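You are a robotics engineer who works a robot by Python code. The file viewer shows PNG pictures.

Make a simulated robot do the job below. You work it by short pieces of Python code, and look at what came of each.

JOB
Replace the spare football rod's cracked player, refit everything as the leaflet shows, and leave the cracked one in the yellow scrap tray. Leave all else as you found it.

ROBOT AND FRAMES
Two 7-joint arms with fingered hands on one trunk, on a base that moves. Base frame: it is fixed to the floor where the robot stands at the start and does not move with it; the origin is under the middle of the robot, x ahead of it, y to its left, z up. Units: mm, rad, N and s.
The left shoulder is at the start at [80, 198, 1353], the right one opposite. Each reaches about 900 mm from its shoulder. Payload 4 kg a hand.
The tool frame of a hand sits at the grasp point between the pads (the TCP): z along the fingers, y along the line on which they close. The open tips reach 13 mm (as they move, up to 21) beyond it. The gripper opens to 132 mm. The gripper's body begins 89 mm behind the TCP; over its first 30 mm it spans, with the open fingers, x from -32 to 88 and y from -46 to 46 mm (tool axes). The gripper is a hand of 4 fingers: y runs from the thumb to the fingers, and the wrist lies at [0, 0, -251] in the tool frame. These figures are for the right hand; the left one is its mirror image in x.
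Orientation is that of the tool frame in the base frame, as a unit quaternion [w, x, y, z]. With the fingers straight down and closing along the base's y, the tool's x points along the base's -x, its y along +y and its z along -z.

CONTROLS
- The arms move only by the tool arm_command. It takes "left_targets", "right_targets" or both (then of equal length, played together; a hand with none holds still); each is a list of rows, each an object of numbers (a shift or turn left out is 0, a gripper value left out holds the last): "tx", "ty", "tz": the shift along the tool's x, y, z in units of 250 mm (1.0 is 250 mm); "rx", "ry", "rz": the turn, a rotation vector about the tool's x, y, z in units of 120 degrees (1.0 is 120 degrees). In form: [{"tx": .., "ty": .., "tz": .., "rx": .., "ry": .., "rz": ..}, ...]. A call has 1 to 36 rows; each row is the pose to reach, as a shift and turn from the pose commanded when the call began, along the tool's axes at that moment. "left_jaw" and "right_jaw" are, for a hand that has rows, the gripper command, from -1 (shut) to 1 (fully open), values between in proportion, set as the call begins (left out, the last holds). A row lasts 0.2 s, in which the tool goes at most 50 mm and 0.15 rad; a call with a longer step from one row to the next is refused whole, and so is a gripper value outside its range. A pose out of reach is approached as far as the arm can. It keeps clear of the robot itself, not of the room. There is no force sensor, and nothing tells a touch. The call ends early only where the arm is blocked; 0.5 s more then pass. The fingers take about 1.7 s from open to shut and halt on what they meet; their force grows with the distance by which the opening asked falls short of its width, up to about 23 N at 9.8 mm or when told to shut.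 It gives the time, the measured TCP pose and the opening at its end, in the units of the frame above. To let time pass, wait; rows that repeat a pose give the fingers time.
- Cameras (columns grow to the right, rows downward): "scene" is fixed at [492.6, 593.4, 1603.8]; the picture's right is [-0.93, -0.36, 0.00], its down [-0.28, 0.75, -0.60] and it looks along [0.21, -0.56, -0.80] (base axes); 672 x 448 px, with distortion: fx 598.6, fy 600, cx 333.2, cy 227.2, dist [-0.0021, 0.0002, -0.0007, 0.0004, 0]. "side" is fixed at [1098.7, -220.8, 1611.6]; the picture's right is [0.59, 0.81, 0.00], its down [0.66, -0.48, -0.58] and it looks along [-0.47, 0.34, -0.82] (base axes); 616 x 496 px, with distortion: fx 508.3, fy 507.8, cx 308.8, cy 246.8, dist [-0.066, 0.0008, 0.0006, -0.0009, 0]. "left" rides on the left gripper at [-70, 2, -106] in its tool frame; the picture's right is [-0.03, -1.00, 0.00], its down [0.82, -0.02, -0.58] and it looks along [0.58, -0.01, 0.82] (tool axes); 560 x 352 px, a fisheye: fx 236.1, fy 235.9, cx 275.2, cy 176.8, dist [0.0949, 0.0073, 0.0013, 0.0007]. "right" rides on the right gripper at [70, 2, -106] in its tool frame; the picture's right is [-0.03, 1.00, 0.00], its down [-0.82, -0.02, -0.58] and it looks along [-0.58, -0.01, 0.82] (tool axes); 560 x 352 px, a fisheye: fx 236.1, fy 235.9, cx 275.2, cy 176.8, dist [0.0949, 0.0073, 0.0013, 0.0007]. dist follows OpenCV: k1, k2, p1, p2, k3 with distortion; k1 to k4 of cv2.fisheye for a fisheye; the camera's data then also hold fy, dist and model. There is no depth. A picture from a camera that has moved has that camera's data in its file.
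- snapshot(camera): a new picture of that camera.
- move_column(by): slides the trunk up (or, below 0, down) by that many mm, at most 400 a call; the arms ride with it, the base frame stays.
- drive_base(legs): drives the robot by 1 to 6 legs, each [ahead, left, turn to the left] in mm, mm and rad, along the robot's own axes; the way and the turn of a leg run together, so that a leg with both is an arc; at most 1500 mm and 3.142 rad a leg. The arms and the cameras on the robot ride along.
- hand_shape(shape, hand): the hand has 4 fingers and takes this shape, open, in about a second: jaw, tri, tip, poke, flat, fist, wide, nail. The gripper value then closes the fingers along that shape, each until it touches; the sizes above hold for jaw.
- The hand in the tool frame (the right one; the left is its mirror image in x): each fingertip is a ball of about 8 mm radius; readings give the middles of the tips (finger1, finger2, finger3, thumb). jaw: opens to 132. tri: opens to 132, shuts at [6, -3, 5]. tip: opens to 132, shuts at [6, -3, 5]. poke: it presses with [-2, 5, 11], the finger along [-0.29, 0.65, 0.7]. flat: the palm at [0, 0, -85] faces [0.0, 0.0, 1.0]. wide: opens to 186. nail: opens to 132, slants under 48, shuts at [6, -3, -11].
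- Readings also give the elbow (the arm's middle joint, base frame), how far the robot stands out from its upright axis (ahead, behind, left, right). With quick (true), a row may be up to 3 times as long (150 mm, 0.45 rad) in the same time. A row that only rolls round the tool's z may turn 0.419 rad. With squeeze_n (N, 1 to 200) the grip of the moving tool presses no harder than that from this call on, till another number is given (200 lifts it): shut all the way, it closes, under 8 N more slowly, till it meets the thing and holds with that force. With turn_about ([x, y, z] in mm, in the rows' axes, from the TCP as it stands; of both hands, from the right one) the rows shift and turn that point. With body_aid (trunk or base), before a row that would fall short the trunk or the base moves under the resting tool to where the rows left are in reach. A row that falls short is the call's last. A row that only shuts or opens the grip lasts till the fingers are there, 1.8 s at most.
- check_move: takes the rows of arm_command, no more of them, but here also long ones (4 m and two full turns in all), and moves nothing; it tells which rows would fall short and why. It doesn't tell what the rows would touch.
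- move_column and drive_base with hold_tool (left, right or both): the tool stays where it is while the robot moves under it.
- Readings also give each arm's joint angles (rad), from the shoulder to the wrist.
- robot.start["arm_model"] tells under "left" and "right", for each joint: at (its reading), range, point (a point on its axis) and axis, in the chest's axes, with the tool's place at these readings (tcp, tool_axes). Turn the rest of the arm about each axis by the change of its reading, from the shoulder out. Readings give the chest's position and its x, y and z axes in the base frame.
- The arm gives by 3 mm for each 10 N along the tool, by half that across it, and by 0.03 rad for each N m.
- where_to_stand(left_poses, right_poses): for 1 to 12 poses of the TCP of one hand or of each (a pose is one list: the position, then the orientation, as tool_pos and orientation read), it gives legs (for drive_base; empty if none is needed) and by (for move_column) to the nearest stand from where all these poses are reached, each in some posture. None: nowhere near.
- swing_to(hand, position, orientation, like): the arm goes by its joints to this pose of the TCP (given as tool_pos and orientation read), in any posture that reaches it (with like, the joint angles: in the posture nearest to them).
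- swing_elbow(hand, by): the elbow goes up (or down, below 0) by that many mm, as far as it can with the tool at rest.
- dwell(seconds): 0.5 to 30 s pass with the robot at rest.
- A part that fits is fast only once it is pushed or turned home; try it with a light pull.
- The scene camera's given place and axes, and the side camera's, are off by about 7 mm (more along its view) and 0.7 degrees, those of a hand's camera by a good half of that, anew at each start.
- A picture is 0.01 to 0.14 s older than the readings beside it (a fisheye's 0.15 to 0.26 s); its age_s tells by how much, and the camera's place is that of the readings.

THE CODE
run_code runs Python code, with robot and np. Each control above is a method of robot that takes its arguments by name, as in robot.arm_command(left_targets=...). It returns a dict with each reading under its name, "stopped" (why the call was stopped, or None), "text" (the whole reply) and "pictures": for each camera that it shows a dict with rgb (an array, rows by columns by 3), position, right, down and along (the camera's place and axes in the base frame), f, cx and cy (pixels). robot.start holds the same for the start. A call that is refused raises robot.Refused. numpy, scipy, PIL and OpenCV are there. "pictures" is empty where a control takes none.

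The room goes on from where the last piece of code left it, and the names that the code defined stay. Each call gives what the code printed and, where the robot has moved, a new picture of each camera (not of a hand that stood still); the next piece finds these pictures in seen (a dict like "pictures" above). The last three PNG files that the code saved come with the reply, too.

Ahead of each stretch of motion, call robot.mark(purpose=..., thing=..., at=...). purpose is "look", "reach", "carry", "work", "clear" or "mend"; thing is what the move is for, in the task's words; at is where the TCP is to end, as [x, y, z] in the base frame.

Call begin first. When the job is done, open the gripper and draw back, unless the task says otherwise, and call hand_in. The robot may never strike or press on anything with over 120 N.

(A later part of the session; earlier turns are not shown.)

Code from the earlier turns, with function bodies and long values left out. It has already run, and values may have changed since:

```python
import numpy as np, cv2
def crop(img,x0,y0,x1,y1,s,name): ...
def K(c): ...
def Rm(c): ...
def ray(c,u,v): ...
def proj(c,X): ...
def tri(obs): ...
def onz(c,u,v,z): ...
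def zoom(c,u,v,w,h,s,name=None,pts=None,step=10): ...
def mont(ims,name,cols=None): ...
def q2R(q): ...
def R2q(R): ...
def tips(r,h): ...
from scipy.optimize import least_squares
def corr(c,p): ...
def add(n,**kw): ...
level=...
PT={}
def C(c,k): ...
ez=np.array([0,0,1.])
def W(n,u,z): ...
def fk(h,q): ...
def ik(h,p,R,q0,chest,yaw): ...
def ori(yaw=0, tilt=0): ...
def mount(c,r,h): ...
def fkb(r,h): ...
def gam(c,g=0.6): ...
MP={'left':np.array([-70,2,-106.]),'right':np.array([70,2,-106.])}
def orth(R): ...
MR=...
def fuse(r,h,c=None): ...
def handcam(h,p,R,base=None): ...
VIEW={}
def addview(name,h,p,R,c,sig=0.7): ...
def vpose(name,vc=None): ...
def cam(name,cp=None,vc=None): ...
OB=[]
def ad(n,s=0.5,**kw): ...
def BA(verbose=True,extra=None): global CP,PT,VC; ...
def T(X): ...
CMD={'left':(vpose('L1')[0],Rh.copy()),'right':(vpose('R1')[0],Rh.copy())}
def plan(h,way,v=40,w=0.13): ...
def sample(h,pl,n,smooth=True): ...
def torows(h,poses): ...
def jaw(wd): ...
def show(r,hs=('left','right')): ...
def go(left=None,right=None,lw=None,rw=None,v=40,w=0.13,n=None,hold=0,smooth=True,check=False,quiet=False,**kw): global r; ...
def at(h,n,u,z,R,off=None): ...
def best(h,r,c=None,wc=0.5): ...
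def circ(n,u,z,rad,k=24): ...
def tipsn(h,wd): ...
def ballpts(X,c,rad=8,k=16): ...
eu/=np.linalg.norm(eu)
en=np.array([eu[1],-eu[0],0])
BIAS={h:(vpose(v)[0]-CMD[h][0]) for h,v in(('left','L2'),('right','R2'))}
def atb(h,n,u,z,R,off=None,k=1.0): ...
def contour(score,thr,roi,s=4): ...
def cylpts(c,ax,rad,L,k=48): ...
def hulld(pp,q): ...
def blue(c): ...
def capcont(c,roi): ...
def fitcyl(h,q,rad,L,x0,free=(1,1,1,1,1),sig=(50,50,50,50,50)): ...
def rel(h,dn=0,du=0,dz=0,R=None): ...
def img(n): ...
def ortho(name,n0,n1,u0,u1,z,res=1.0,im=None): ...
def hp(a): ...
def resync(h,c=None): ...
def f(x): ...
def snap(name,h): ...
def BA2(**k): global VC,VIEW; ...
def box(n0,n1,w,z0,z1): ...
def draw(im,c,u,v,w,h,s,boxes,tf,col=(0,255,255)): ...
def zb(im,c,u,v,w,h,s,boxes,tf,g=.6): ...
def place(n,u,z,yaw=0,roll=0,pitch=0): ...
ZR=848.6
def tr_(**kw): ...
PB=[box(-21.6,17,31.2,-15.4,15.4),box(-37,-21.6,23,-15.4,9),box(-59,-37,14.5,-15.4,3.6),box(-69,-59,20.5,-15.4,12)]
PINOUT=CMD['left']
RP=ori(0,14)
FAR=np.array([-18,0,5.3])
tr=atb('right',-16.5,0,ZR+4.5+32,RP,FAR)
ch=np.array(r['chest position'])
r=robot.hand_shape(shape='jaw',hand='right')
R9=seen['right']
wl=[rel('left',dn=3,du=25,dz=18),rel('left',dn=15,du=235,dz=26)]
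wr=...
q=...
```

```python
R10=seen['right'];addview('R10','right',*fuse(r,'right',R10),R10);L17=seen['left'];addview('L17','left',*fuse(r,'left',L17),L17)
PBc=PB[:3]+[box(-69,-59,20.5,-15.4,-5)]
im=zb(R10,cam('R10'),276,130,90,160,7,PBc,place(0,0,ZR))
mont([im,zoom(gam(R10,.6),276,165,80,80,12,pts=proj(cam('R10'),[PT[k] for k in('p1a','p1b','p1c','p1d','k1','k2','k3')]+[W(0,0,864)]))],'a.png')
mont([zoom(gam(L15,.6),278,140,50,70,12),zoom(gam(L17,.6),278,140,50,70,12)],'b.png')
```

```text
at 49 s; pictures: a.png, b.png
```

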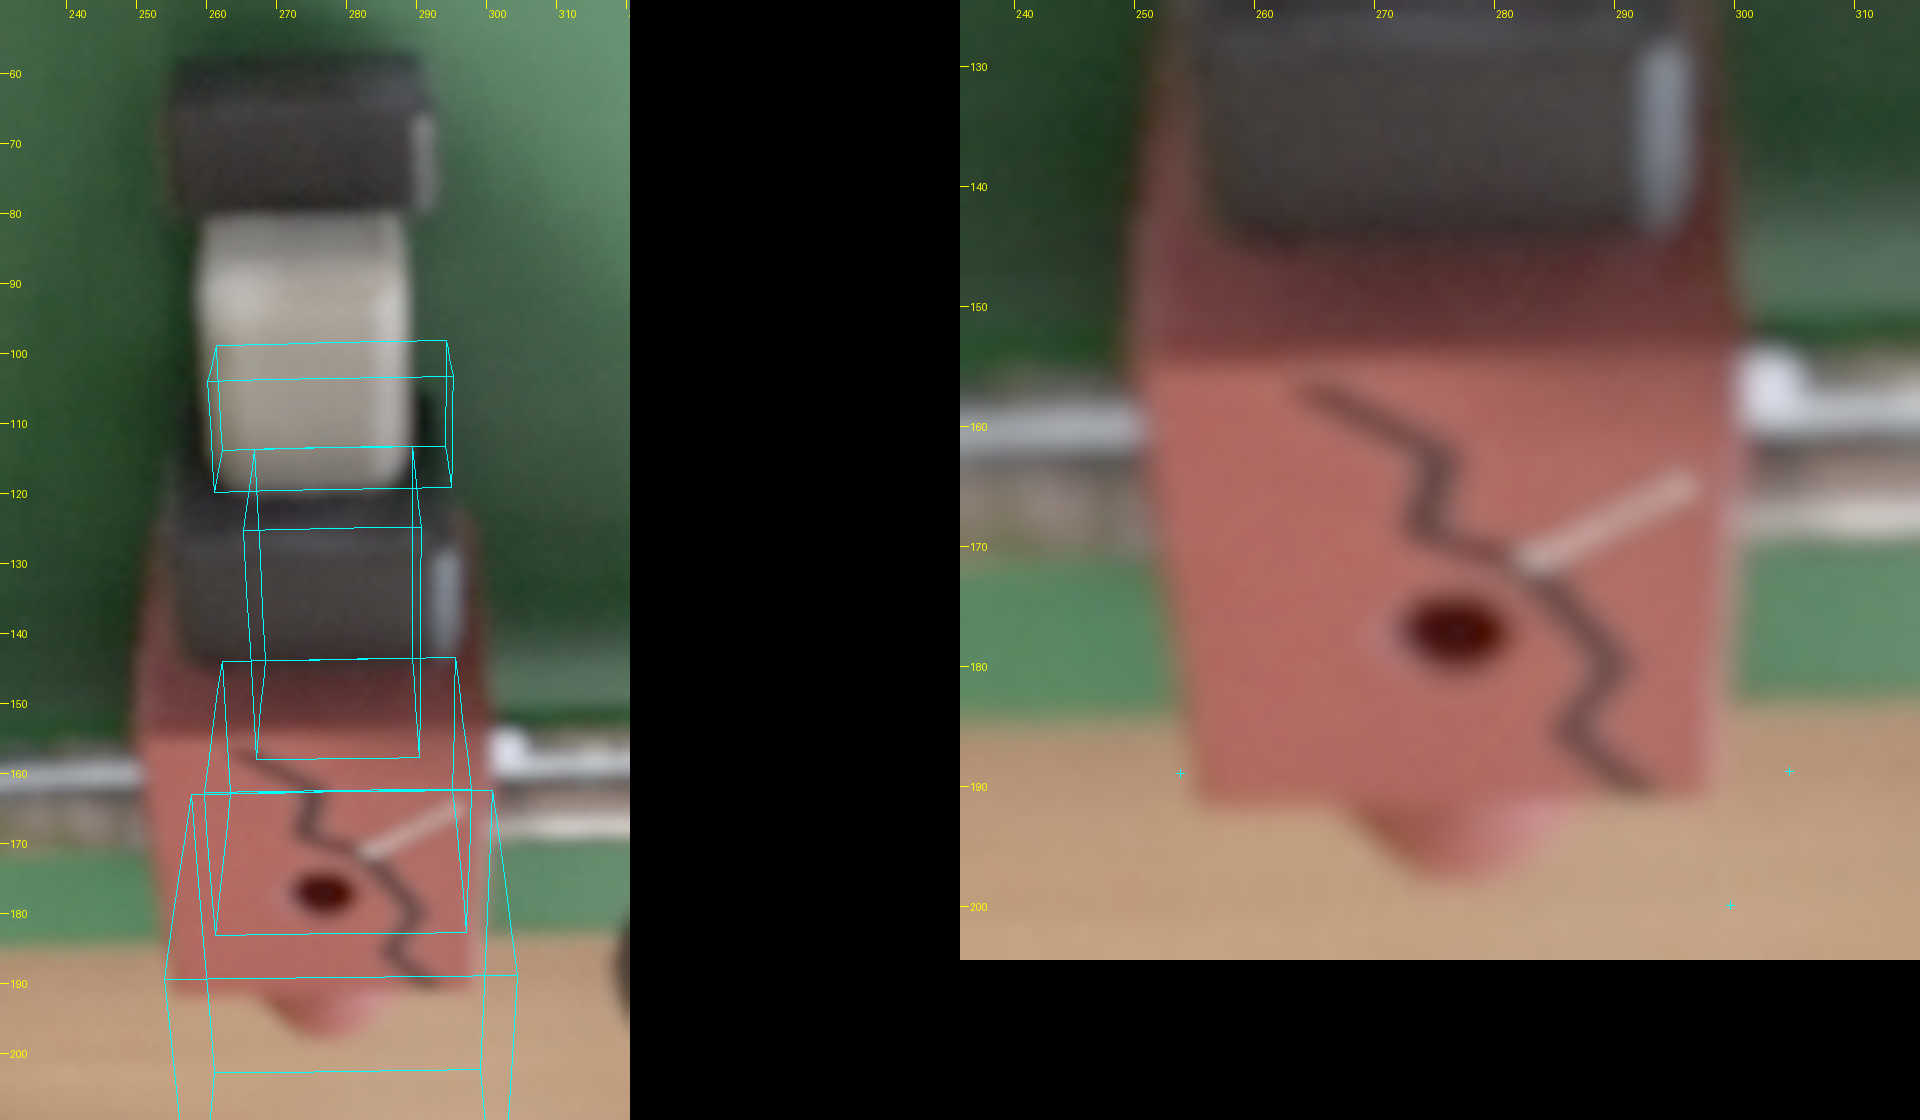

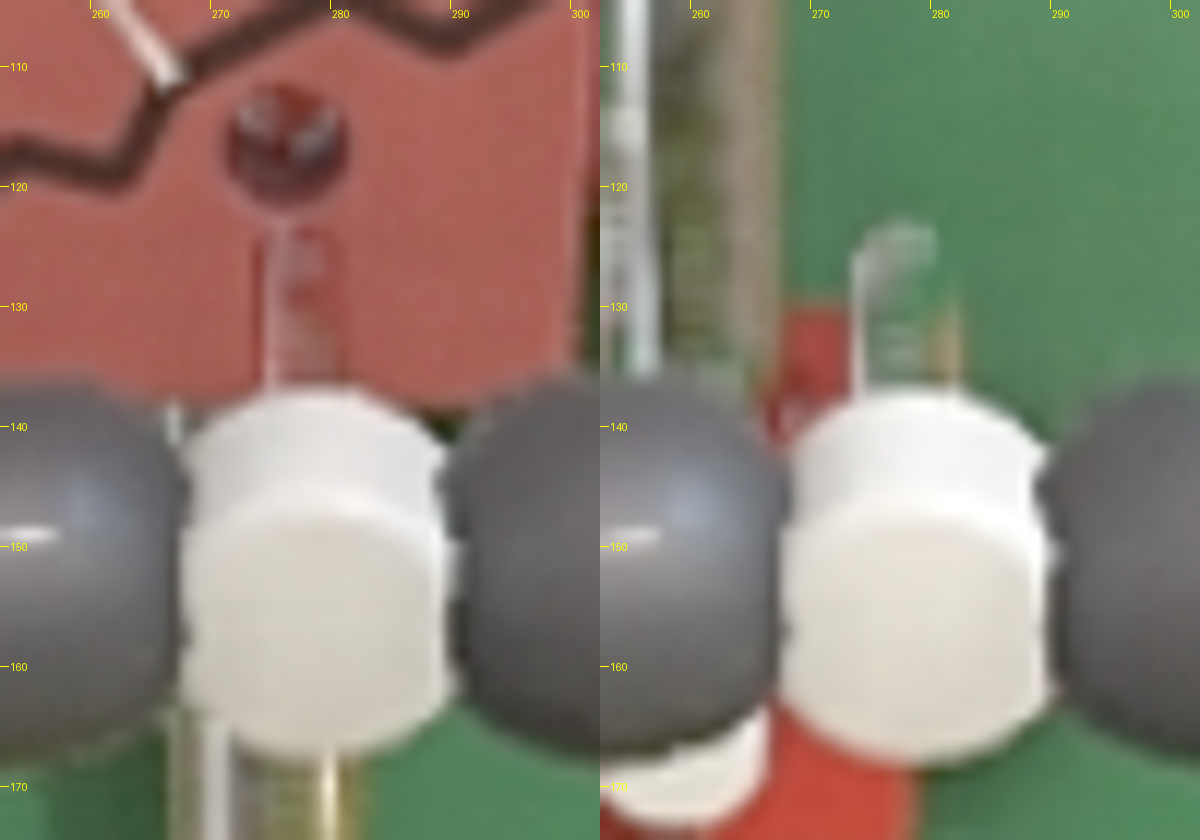

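```python
def fuse(r,h,c=None):
    R=q2R(r[h+'_orientation']);p=np.array(r[h+'_tool_pos'],float)
    if c is None: return p,R
    R=orth(R+Rm(c).T@MR[h]);return (p+np.array(c['position'])-R@MP[h])/2,R
for k,v in VIEW.items():
    h=v['h'];Rn=Rm(v['c']).T@MR[h];v['p']=v['p']+(v['R']-Rn)@MP[h]/2;v['R']=Rn
OB[:]=[o for o in OB if not(isinstance(o[1],str) and o[1]=='hole1')]
ad('hole1',.4,L15=(276.2,116.4),S=(380.6,211.3),R10=(276.6,177.1));level[2].append('hole1')
ad('k1',.4,R10=(296,165));ad('k2',.4,R10=(289.7,180));ad('k3',.4,R10=(286,185.5));ad('p1a',R10=(255,192));ad('p1b',R10=(299,191));ad('p1c',R10=(301.7,153.6));ad('p1d',R10=(249.3,155.3))
BA2()
p,R=vpose('R10');print('R10 tcp',T(p),'cmd',T(CMD['right'][0]))
```

```text
scene [-0.52 -0.06  0.01] [ 2.2 -5.9  1. ]
side [-0.14  0.43 -0.41] [-4.   0.6  0.4]
right [ 0.1  -0.12 -0.21] [1.1 0.4 6.3]
left [ 0.09  0.21 -0.59] [ 0.4 -1.1 -6.3]
L0 [-0.    0.    0.01] [-0.9 -0.5 -0.1]
R0 [ 0.   -0.02  0.06] [ 0.8  0.7 -0.4]
L1 [-0.02 -0.01 -0.04] [ 0.3 -0.5  0.1]
R1 [ 0.01  0.02 -0.06] [ 0.3  0.5 -0.2]
L2 [-0.02  0.02 -0.03] [-0.  0.  0.]
R2 [ 0.  0. -0.] [-0.2  0.1 -0. ]
L3 [-0.01  0.    0.02] [-0.9 -0.  -0.1]
L8 [0.01 0.   0.01] [-0.1  0.5 -0. ]
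L10 [0.01 0.   0.01] [-0.2 -0.8  2.1]
L15 [-0.   -0.01 -0.01] [ 0.7 -0.2  0. ]
R10 [-0.   -0.01  0.  ] [ 0.1  0.3 -0.5]
cap [-0.1, -295.4, 848.6]; hole1 [-0.1, 0.4, 864.4]; k1 [-12.7, 13.1, 865.1]; k2 [2.5, 9.7, 864.9]; k3 [8.4, 6.8, 865.2]; matA [48.8, -413.3, 831.2]; matB [-84.9, -413.8, 831.1]; newhole [223.7, -437.5, 856.8]; p1a [17.0, -15.7, 864.1]; p1b [16.6, 15.8, 864.4]; p1c [-21.7, 15.8, 864.3]; p1d [-22.0, -15.7, 864.4]; p2a [16.3, 168.9, 864.3]; p2b [16.2, 199.8, 864.2]; p2c [-21.6, 199.5, 864.4]; p2d [-21.9, 168.8, 864.4]; p3a [16.6, 353.0, 864.4]; p3b [15.5, 384.8, 864.4]; p3c [-21.8, 384.3, 864.3]; p3d [-21.9, 353.1, 864.3]; pin1 [-0.0, 0.2, 873.4]; pin2 [-0.0, 184.3, 873.4]; pin3 [0.1, 369.0, 873.3]; wt1 [168.1, -342.1, 833.3]; ytA [264.1, -200.1, 853.4]; ytB [143.3, -198.0, 853.5]; ytC [148.4, -35.9, 853.4]; ytD [267.1, -39.0, 853.4]
[('S', 'p1c', [1.6, -0.6]), ('D', 'L1', [1.3, 0.1]), ('D', 'R1', [-1.4, -0.5]), ('D', 'p1b', [1.5, -0.4]), ('R0', 'wt1', [0.1, 3.5]), ('R10', 'p1b', [-1.0, 0.2]), ('R10', 'p1c', [-0.8, 0.2])]
R10 tcp [-34.3  -1.6 886.8] cmd [-35.2   0.  885.9]
at 49 s; pictures: none, as the robot has not moved
```

```python
ZR=848.8
BIAS['right']=0.9*en-1.5*eu+0.8*ez
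tr=atb('right',-16.5,0.1,ZR+4.5,RP,FAR)
robot.mark(purpose="reach",thing="cracked player",at=list(tr[0]))
go(right=[tr],n=4)
snap('R11','right')
def farn(h='right'): return 0
im=zb(R11,cam('R11'),276,140,110,190,5,PBc,place(0,0,ZR))
mont([im,zoom(gam(R11,.6),276,185,90,90,10,pts=proj(cam('R11'),[PT[k] for k in('p1a','p1b','p1c','p1d','k1','k2','k3','hole1')]))],'a.png')
```

```text
t 51.2 stopped None chest z 1351.3
right at [-34.2   1.6 852.7] meas-cmd [ 1.9  0.  -0.6] rot [ 0.08 -0.3  -0.13] w 52.1 
  tips [[17.2, 34.3, 5.2], [-17.6, 34.2, 5.0], [-17.6, -34.1, 5.5], [18.9, -33.9, 4.8]] 
  q [-0.977, -0.037, 0.586, 1.265, 2.241, 2.056, 1.822]
at 51 s; pictures: scene, right, side, a.png
```

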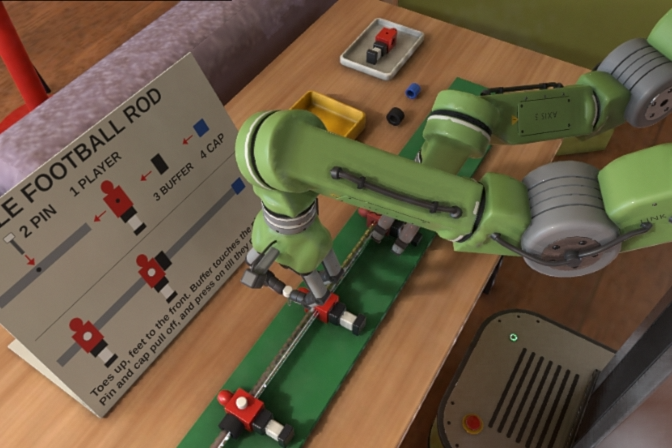

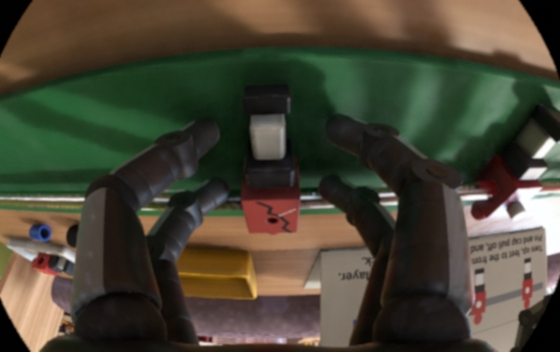

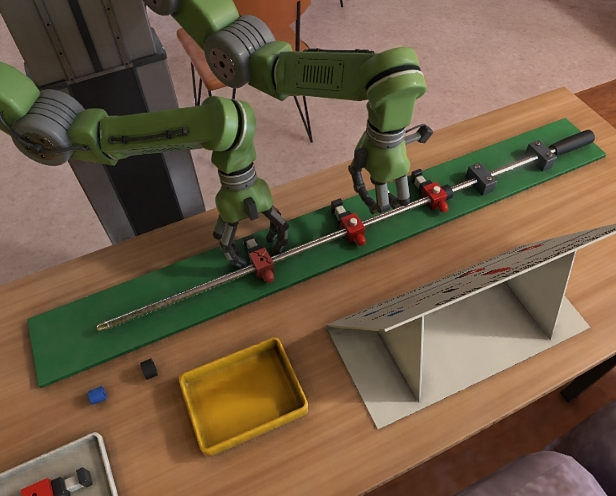

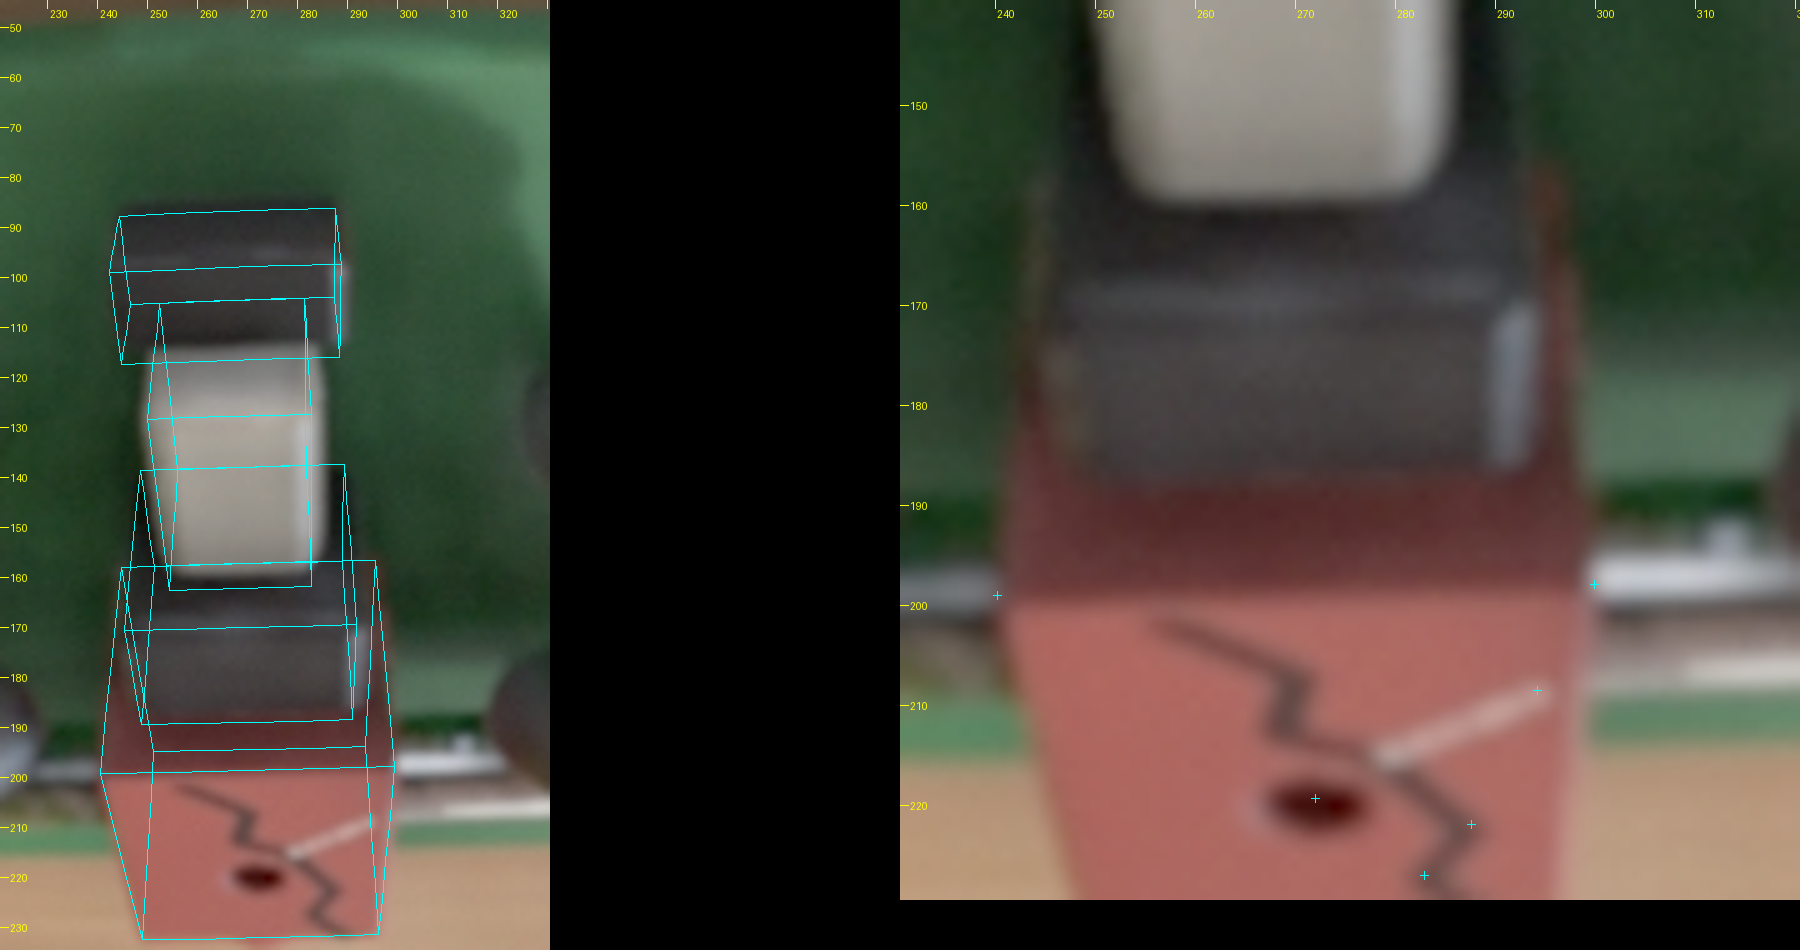

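```python
ad('hole1',.4,R11=(272.1,220.1));ad('k1',.4,R11=(294.5,209));ad('k2',.4,R11=(287.5,222.5));ad('k3',.4,R11=(282.5,227.5));ad('p1c',R11=(300,198.3));ad('p1d',R11=(240.3,200))
go(right=[rel('right',dn=-1.0,du=-1.4,dz=0.8)],rw=0,n=1,hold=4)
snap('R12','right');PLON=CMD['right']
im=zb(R12,cam('R12'),276,160,150,190,5,PBc,place(0,0,ZR))
mont([im,zoom(gam(R12,.6),276,195,100,90,9,pts=np.vstack([ballpts(np.array(r['right_fingertips']),cam('TR')),proj(cam('R12'),[PT[k] for k in('p1a','p1b','p1c','p1d','k1','k2','k3','hole1')])]))],'a.png')
```

```text
t 52.7 stopped None chest z 1351.3
right at [-36.2   0.7 854.5] meas-cmd [0.9 0.5 0.4] rot [ 0.08 -0.3  -0.13] w 18.6 
  tips [[18.1, 16.2, 4.5], [-18.3, 23.0, 4.8], [-18.5, -23.3, 4.9], [19.0, -14.1, 6.4]] 
  q [-0.977, -0.045, 0.592, 1.274, 2.239, 2.061, 1.819]
at 53 s; pictures: scene, right, side, a.png
```

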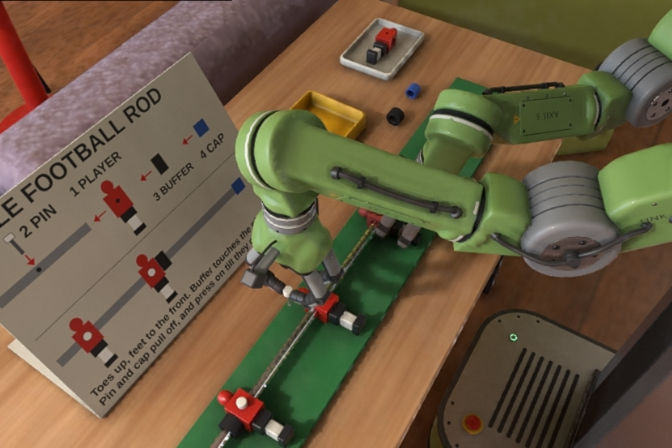

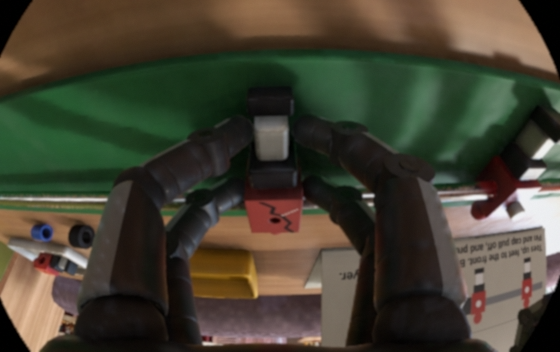

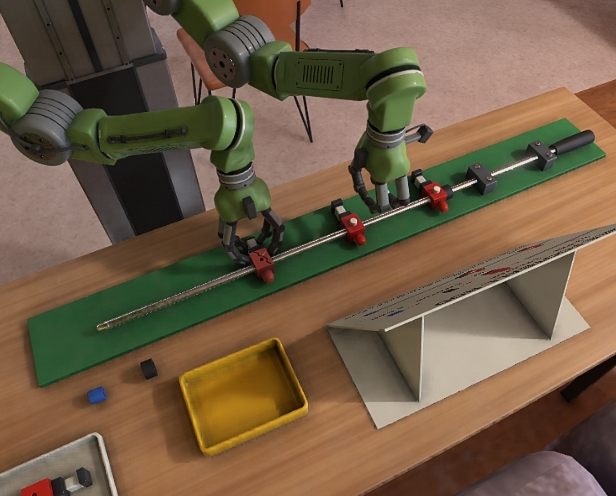

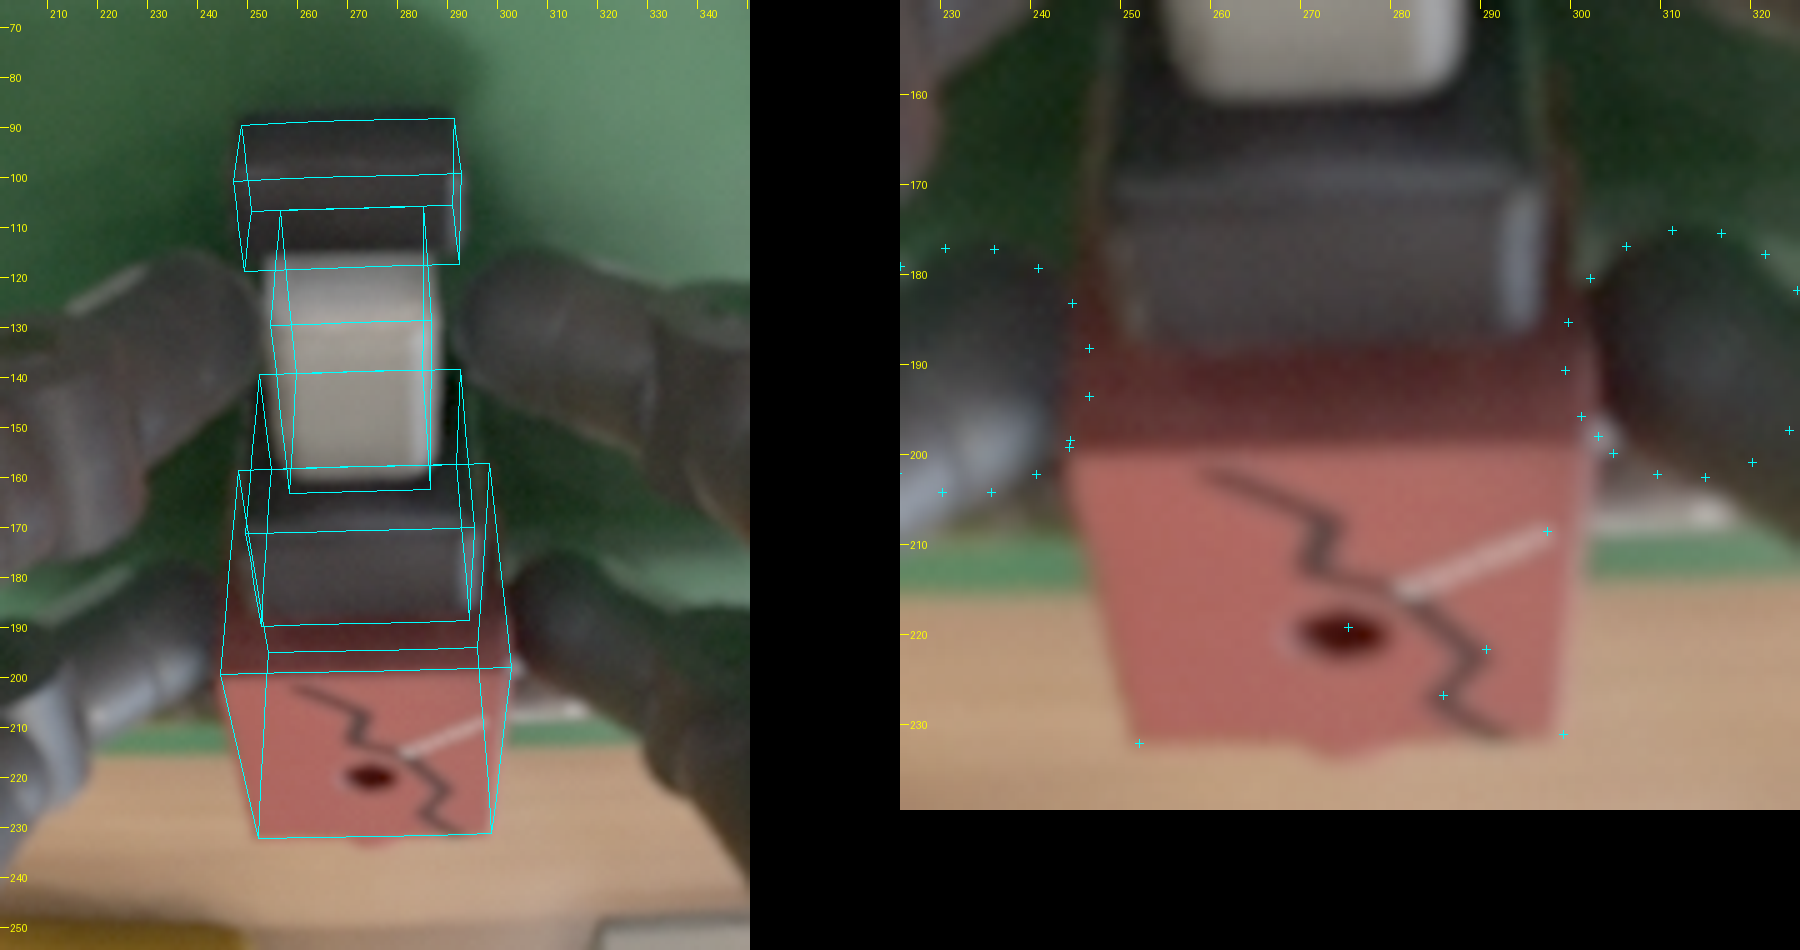

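```python
tr=rel('right',du=-330)
robot.mark(purpose="work",thing="cracked player: slide it off the rod",at=list(tr[0]))
go(right=[tr],v=20)
snap('R13','right');PLOFF=CMD['right']
```

```text
t 57.6 stopped None chest z 1350.9
right at [ -35.7 -330.   853.8] meas-cmd [ 1.4 -0.2 -0.3] rot [ 0.12 -0.65 -0.25] w 17.7 
  tips [[17.8, 13.6, 4.2], [-18.3, 21.2, 5.7], [-18.6, -19.9, 4.6], [18.7, -12.1, 4.1]] 
  q [-0.059, -0.686, 0.677, 1.84, 2.506, 1.923, 1.009]
at 58 s; pictures: scene, right, side
```

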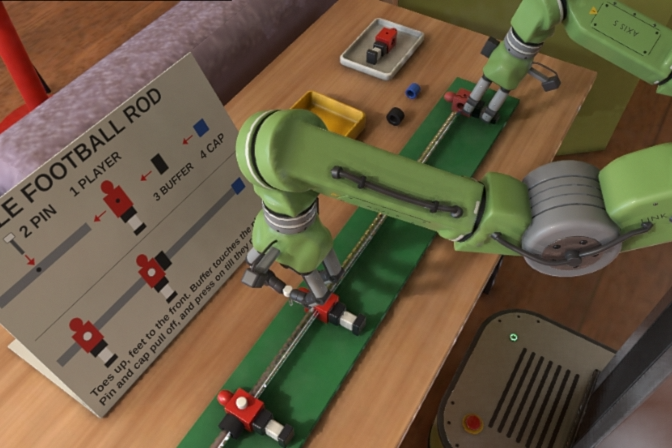

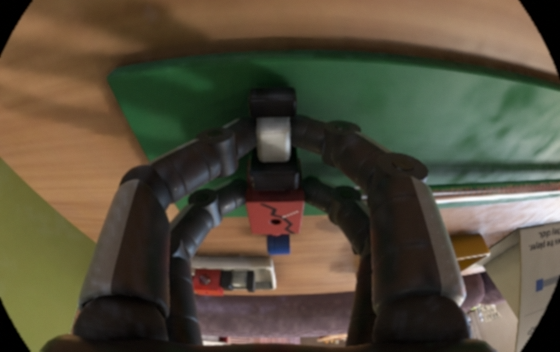

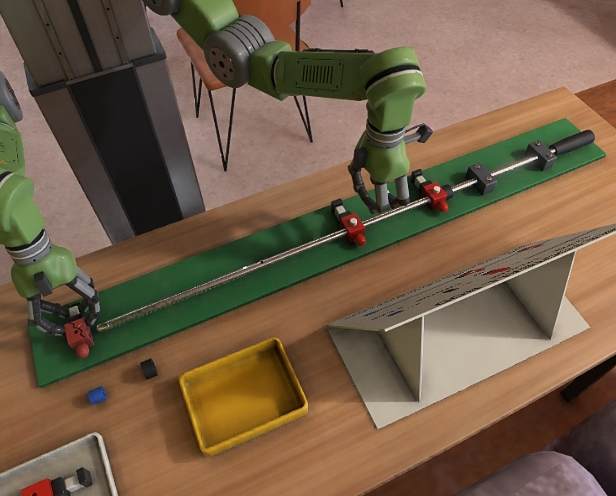

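```python
S13,D13=seen['scene'],seen['side'];snap('L18','left')
RY=ori(-72,14)
tr=atb('right',210,-131,826+15.4+4.5,RY,FAR)
wr=[rel('right',du=-3,dz=35),atb('right',100,-270,905,ori(-35,14),FAR),atb('right',200,-145,900,RY,FAR),atb('right',210,-131,875,RY,FAR),tr]
go(right=wr,v=36,check=True)
mont([zoom(gam(R13,.6),276,170,130,180,5),zoom(gam(L18,.7),262,265,50,70,12,pts=proj(cam('L18'),[W(0,0,ZR+7)])),zoom(D13,263,263,40,40,16,pts=proj(cam('D'),[W(0,0,ZR+7)]))],'a.png')
```

```text
every row is in reach
right fingertips at the last pose, as now bent (base frame): [[826.0, -130.0, 839.0], [838.0, -164.0, 847.0], [797.0, -169.0, 848.0], [800.0, -132.0, 839.0]]
at 58 s; pictures: scene, side, a.png
```

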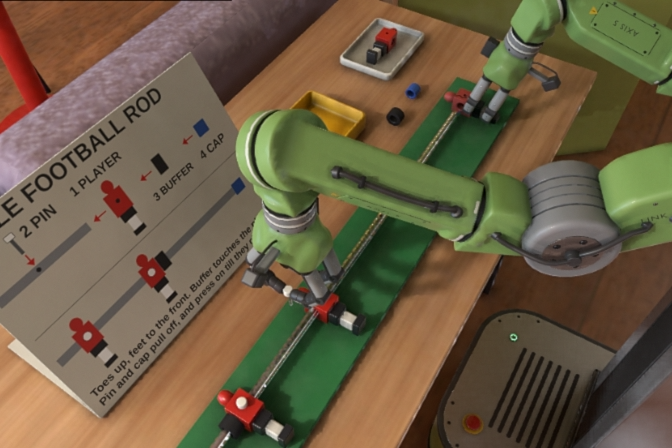

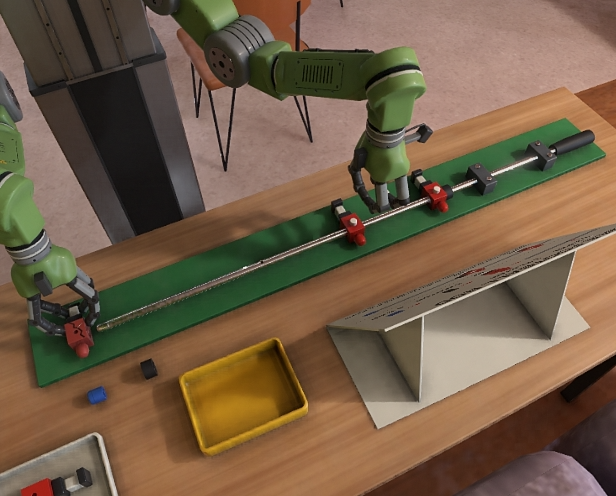

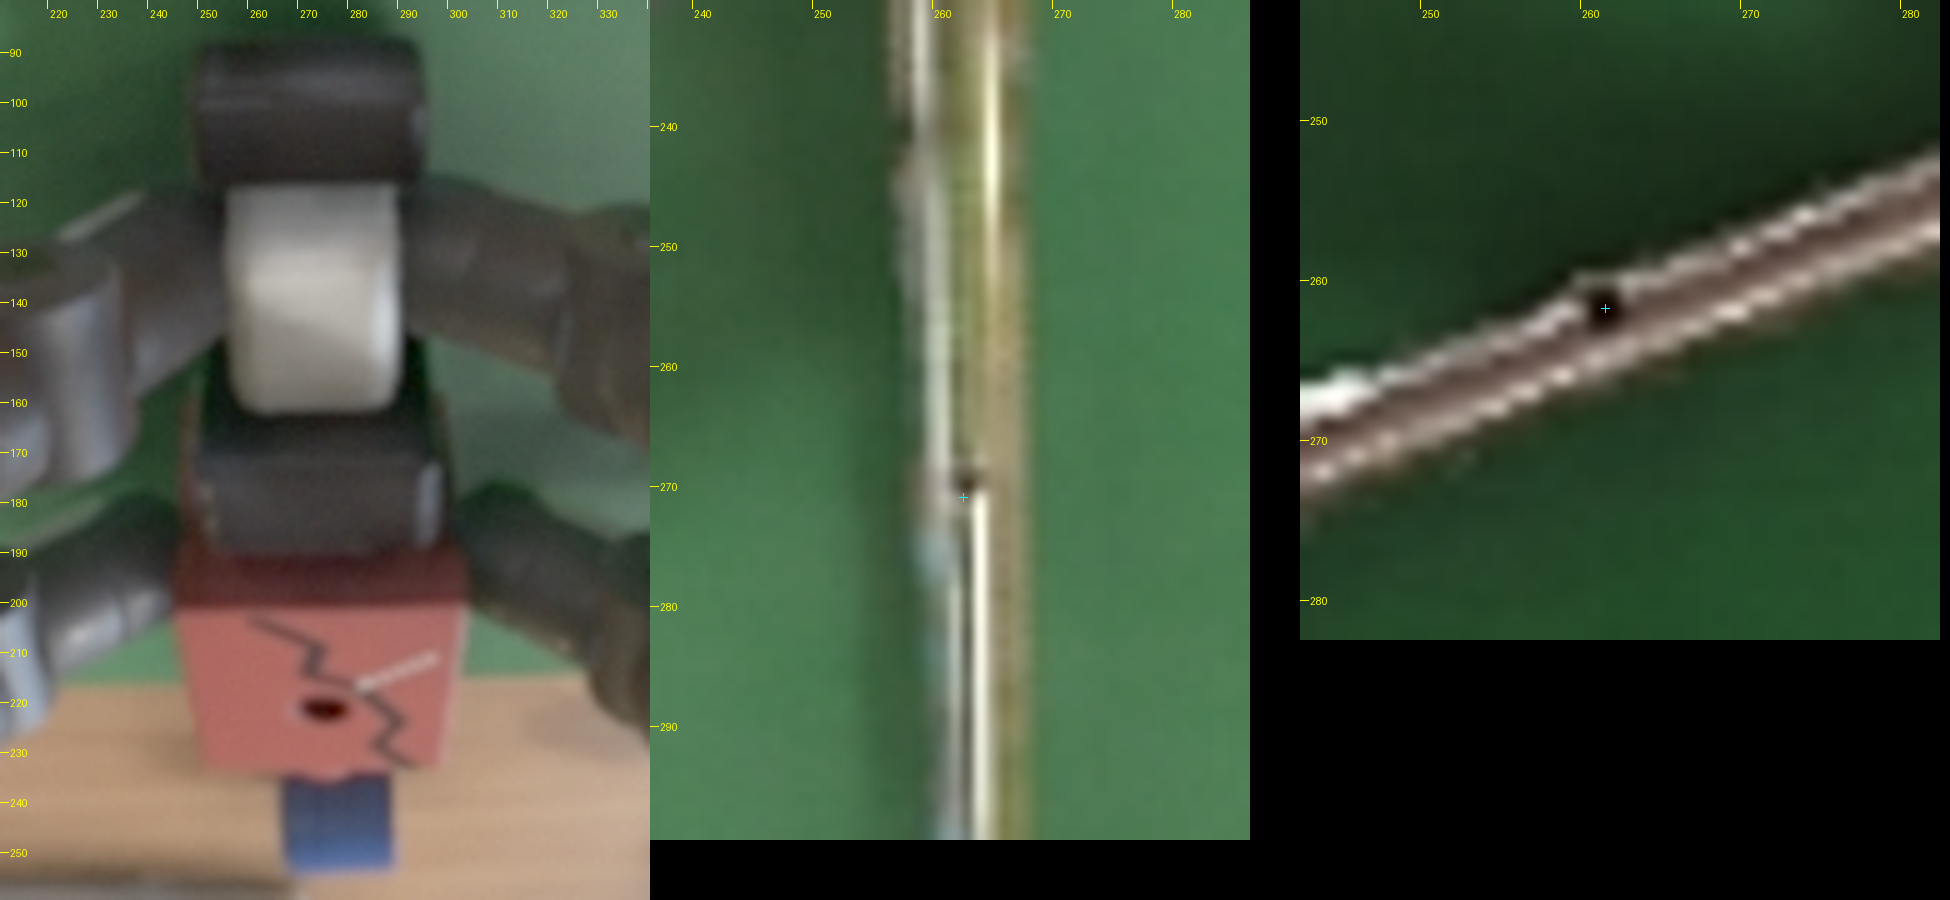

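```python
BIAS['right']=1.2*en-0.2*eu+0.0*ez
tr=atb('right',210,-131,826+15.4+4.5,RY,FAR)
wr=[rel('right',du=-3,dz=35),atb('right',100,-270,905,ori(-35,14),FAR),atb('right',200,-145,900,RY,FAR),atb('right',210,-131,875,RY,FAR),tr]
robot.mark(purpose="carry",thing="cracked player: into the yellow scrap tray",at=list(tr[0]))
go(right=wr,v=32)
```

```text
t 61.4 stopped None chest z 1348.6
right at [ 203.7 -111.   846.7] meas-cmd [0.7 2.  0. ] rot [-0.29 -0.14  0.05] w 17.7 
  tips [[17.8, 13.6, 4.2], [-18.3, 21.2, 5.7], [-18.6, -19.9, 4.6], [18.7, -12.1, 4.1]] 
  q [-0.517, 1.005, -0.07, 0.436, 2.374, 1.707, 2.868]
at 61 s; pictures: scene, right, side
```

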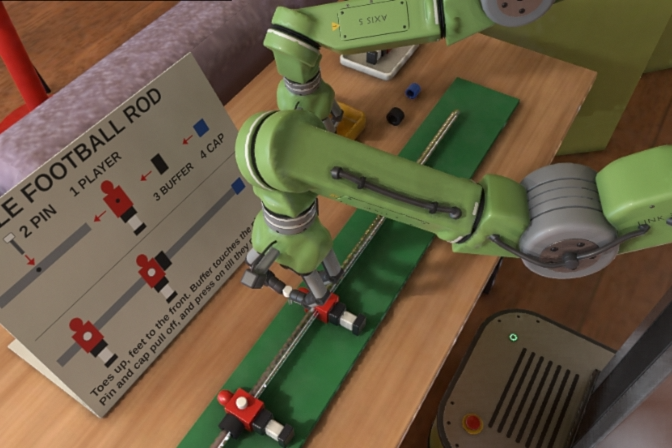

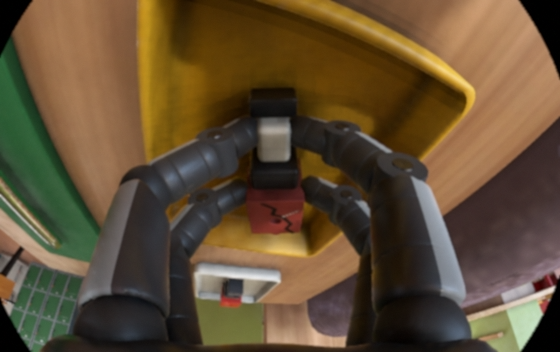

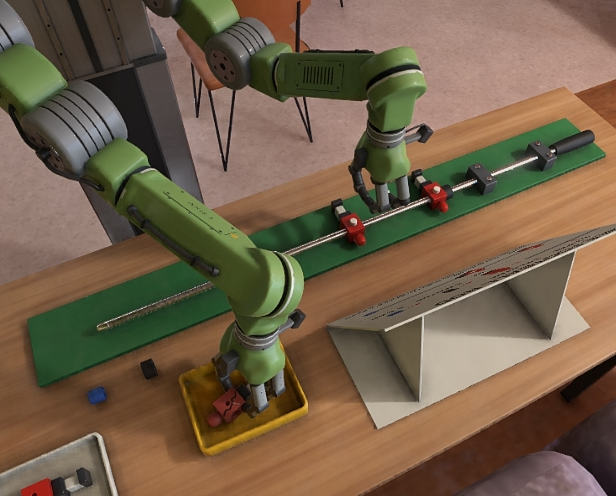

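```python
cA,cB,cC,cD=[17,-15.7,15.5],[17,15.7,15.5],[-21.8,15.7,15.5],[-21.8,-15.7,15.5];cH=[0,0,15.5]
so=[('L5',cD,478.5,258.5),('L5',cC,498.5,255.5),('L5',cA,460,280),('L5',cH,478.7,269.3),('R3',cD,492.5,257),('R3',cC,513.5,252.5),('R3',cA,471,279),('R3',cH,493,268),('R1',cH,202.6,252.8),('R1',cA,192.5,247.5),('R1',cD,215.5,247.5),('R1',cC,216.5,258.5),('R1',cB,197,258.5),('S',cH,386.6,32.6),('D',cH,34,494.5),('D',cD,47.5,477.7),('D',cA,20,488.7),('L5',[-69,-10,12],505.5,221.5),('L5',[-69,10,12],518,219.7),('R3',[-69,-10,12],520.5,217),('R3',[-69,10,12],534,215),('D',[-69,-10,12],82,467),('D',[-69,10,12],89,476.5)]
def f(x): return np.concatenate([proj(cam(k),place(*x)(np.array([m])))[0]-(u,v) for k,m,u,v in so])
s=least_squares(f,[224,-437.5,841,-90],loss='soft_l1');SP=s.x;print(SP.round(2),np.abs(s.fun).mean().round(2))
robot.mark(purpose="clear",thing="cracked player in the yellow tray",at=list(CMD['right'][0]+50*ez))
go(right=[rel('right',dz=-1)],rw=46,n=1,hold=2)
RS=ori(SP[3],14);pf=T(place(*SP)(np.array([[-16.5,0,4.5]]))[0])
tr=atb('right',pf[0],pf[1],pf[2]+32,RS,FAR)
robot.mark(purpose="reach",thing="spare player in the white tray",at=list(tr[0]))
go(right=[rel('right',dz=48),atb('right',215,-260,912,ori(-82,14),FAR),atb('right',pf[0],pf[1]+12,pf[2]+50,RS,FAR),tr],v=36)
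```

```text
[ 223.72 -436.63  841.19  -88.62] 1.07
t 63.3 stopped None chest z 1348.6
right at [ 203.1 -111.6  846.5] meas-cmd [0.1 1.4 0.8] rot [-0.21 -0.19  0.15] w 46.7 
  tips [[17.4, 31.3, 5.5], [-17.3, 30.7, 5.0], [-18.3, -30.7, 4.9], [19.0, -31.0, 4.7]] 
  q [-0.515, 0.981, -0.051, 0.457, 2.368, 1.724, 2.852]
t 66.7 stopped None chest z 1348.6
right at [ 222.9 -401.3  878.3] meas-cmd [ 1.3 -0.1 -0.2] rot [ 0.1  -0.38  0.05] w 46.7 
  tips [[17.4, 31.3, 5.5], [-17.3, 30.7, 5.0], [-18.3, -30.7, 4.9], [19.0, -31.0, 4.7]] 
  q [-0.007, 0.571, 0.298, 0.813, 2.21, 2.051, 2.409]
at 67 s; pictures: scene, right, side
```

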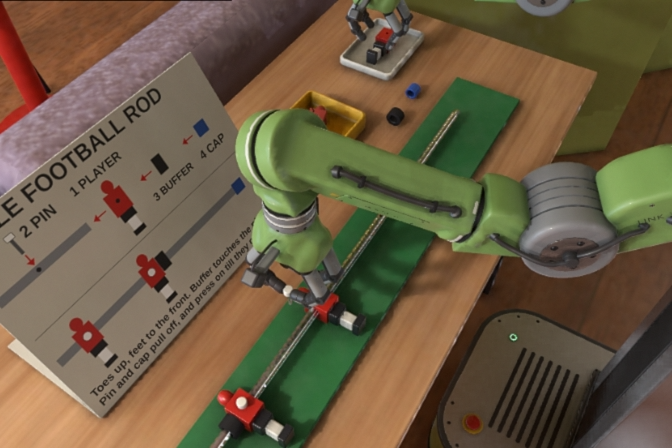

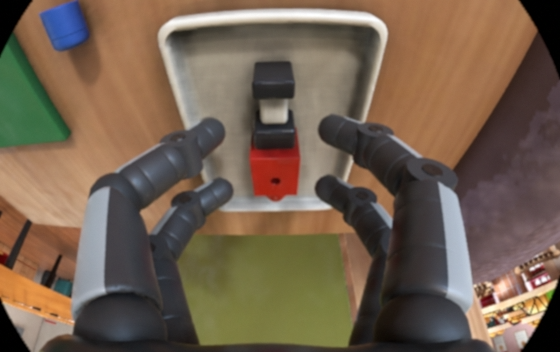

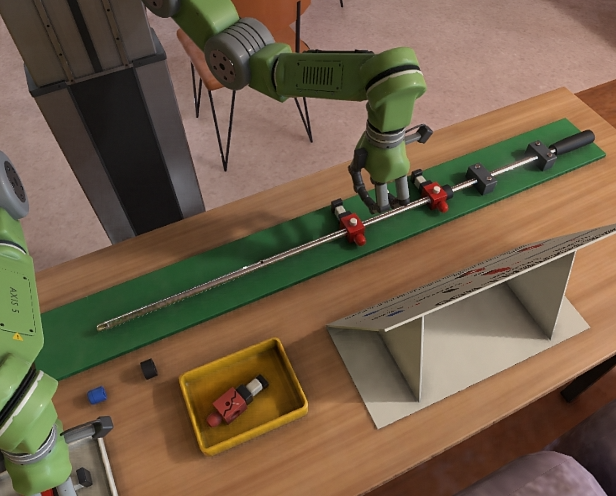

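```python
R14=seen['right'];addview('R14','right',*fuse(r,'right',R14),R14)
PB=[box(-21.8,17,31.4,-15.5,15.5),box(-37,-21.8,24,-15.5,8),box(-59,-37,15.5,-15.5,3),box(-69.5,-59,20.5,-15.5,12)]
mont([zb(R14,cam('R14'),275,130,90,160,6,PB,place(*SP)),zoom(gam(R14,.7),275,130,90,160,6),zoom(gam(R14,.7),275,170,70,70,11)],'a.png')
```

```text
at 67 s; pictures: none, as the robot has not moved
```

View /workdir/runs/start0/a.png

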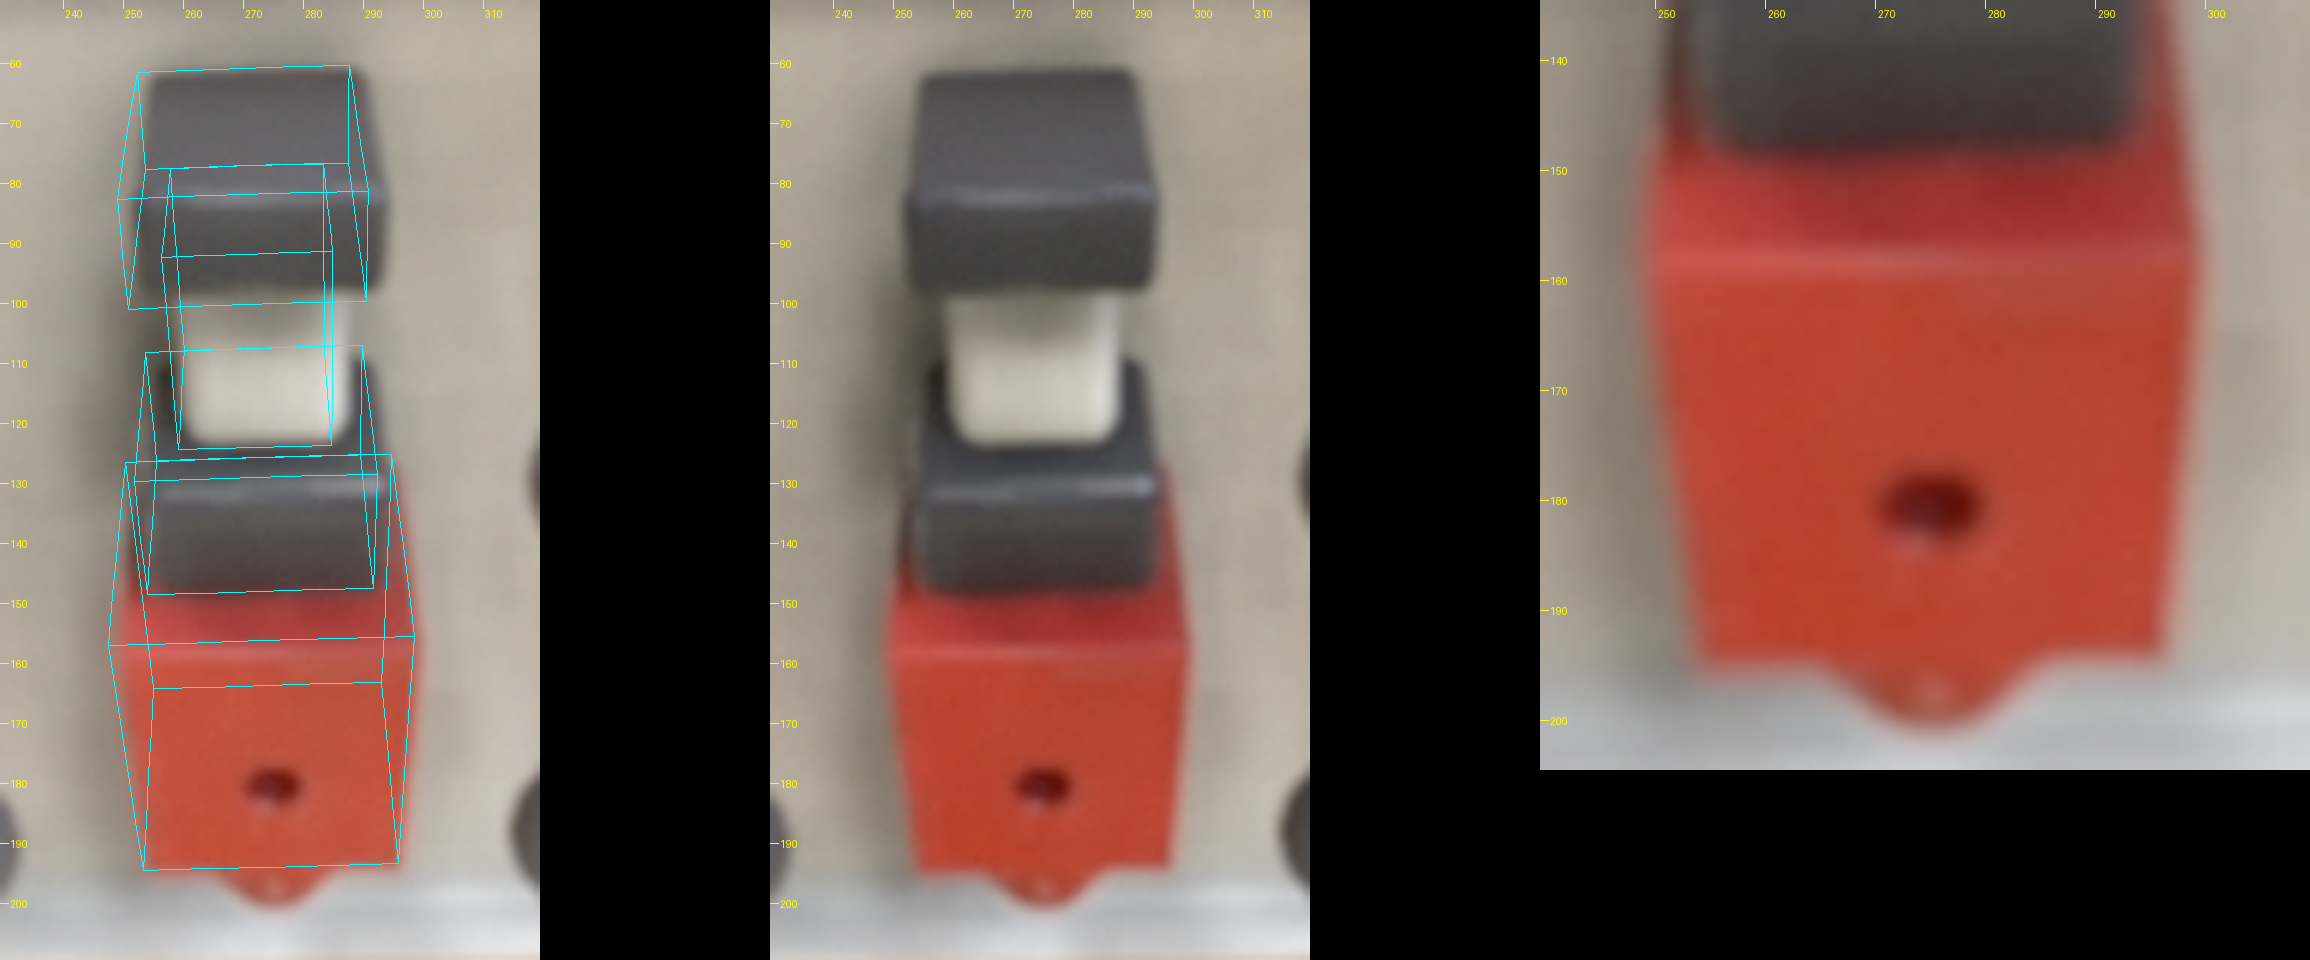

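```python
o14=[(cH,275,180.6),(cD,248.7,158.3),(cC,300,157),(cA,254,195.2),(cB,296.5,194),([-69.5,-10.25,12],251.7,82.5),([-69.5,10.25,12],294.3,81.3)]
def f(x): return np.r_[np.concatenate([proj(cam('R14'),place(*x)(np.array([m])))[0]-(u,v) for m,u,v in o14]),(x[2]-841.2)/.5]
s=least_squares(f,SP);SP2=s.x;print(SP2.round(2),np.abs(s.fun).mean().round(2))
p,R=vpose('R14');BIAS['right']=p-CMD['right'][0];print(T(p)-T(CMD['right'][0]))
RS=ori(SP2[3],14);pf=T(place(*SP2)(np.array([[-16.8,0,4.5]]))[0])
tr=atb('right',*pf,RS,FAR)
robot.mark(purpose="reach",thing="spare player",at=list(tr[0]))
go(right=[tr],n=4)
snap('R15','right')
mont([zoom(gam(R12,.6),275,165,100,170,6),zoom(gam(R15,.7),275,165,100,170,6)],'a.png')
```

```text
[ 224.36 -436.73  841.62  -89.31] 0.39
[ 1.  -0.6 -0.1]
t 68.0 stopped None chest z 1348.6
right at [ 222.5 -399.4  849.3] meas-cmd [-0.5  1.1  2.3] rot [ 0.09 -0.28  0.23] w 46.7 
  tips [[17.4, 31.3, 5.5], [-17.3, 30.7, 5.0], [-18.3, -30.7, 4.9], [19.0, -31.0, 4.7]] 
  q [-0.009, 0.606, 0.216, 0.775, 2.271, 1.936, 2.501]
at 68 s; pictures: scene, right, side, a.png
```

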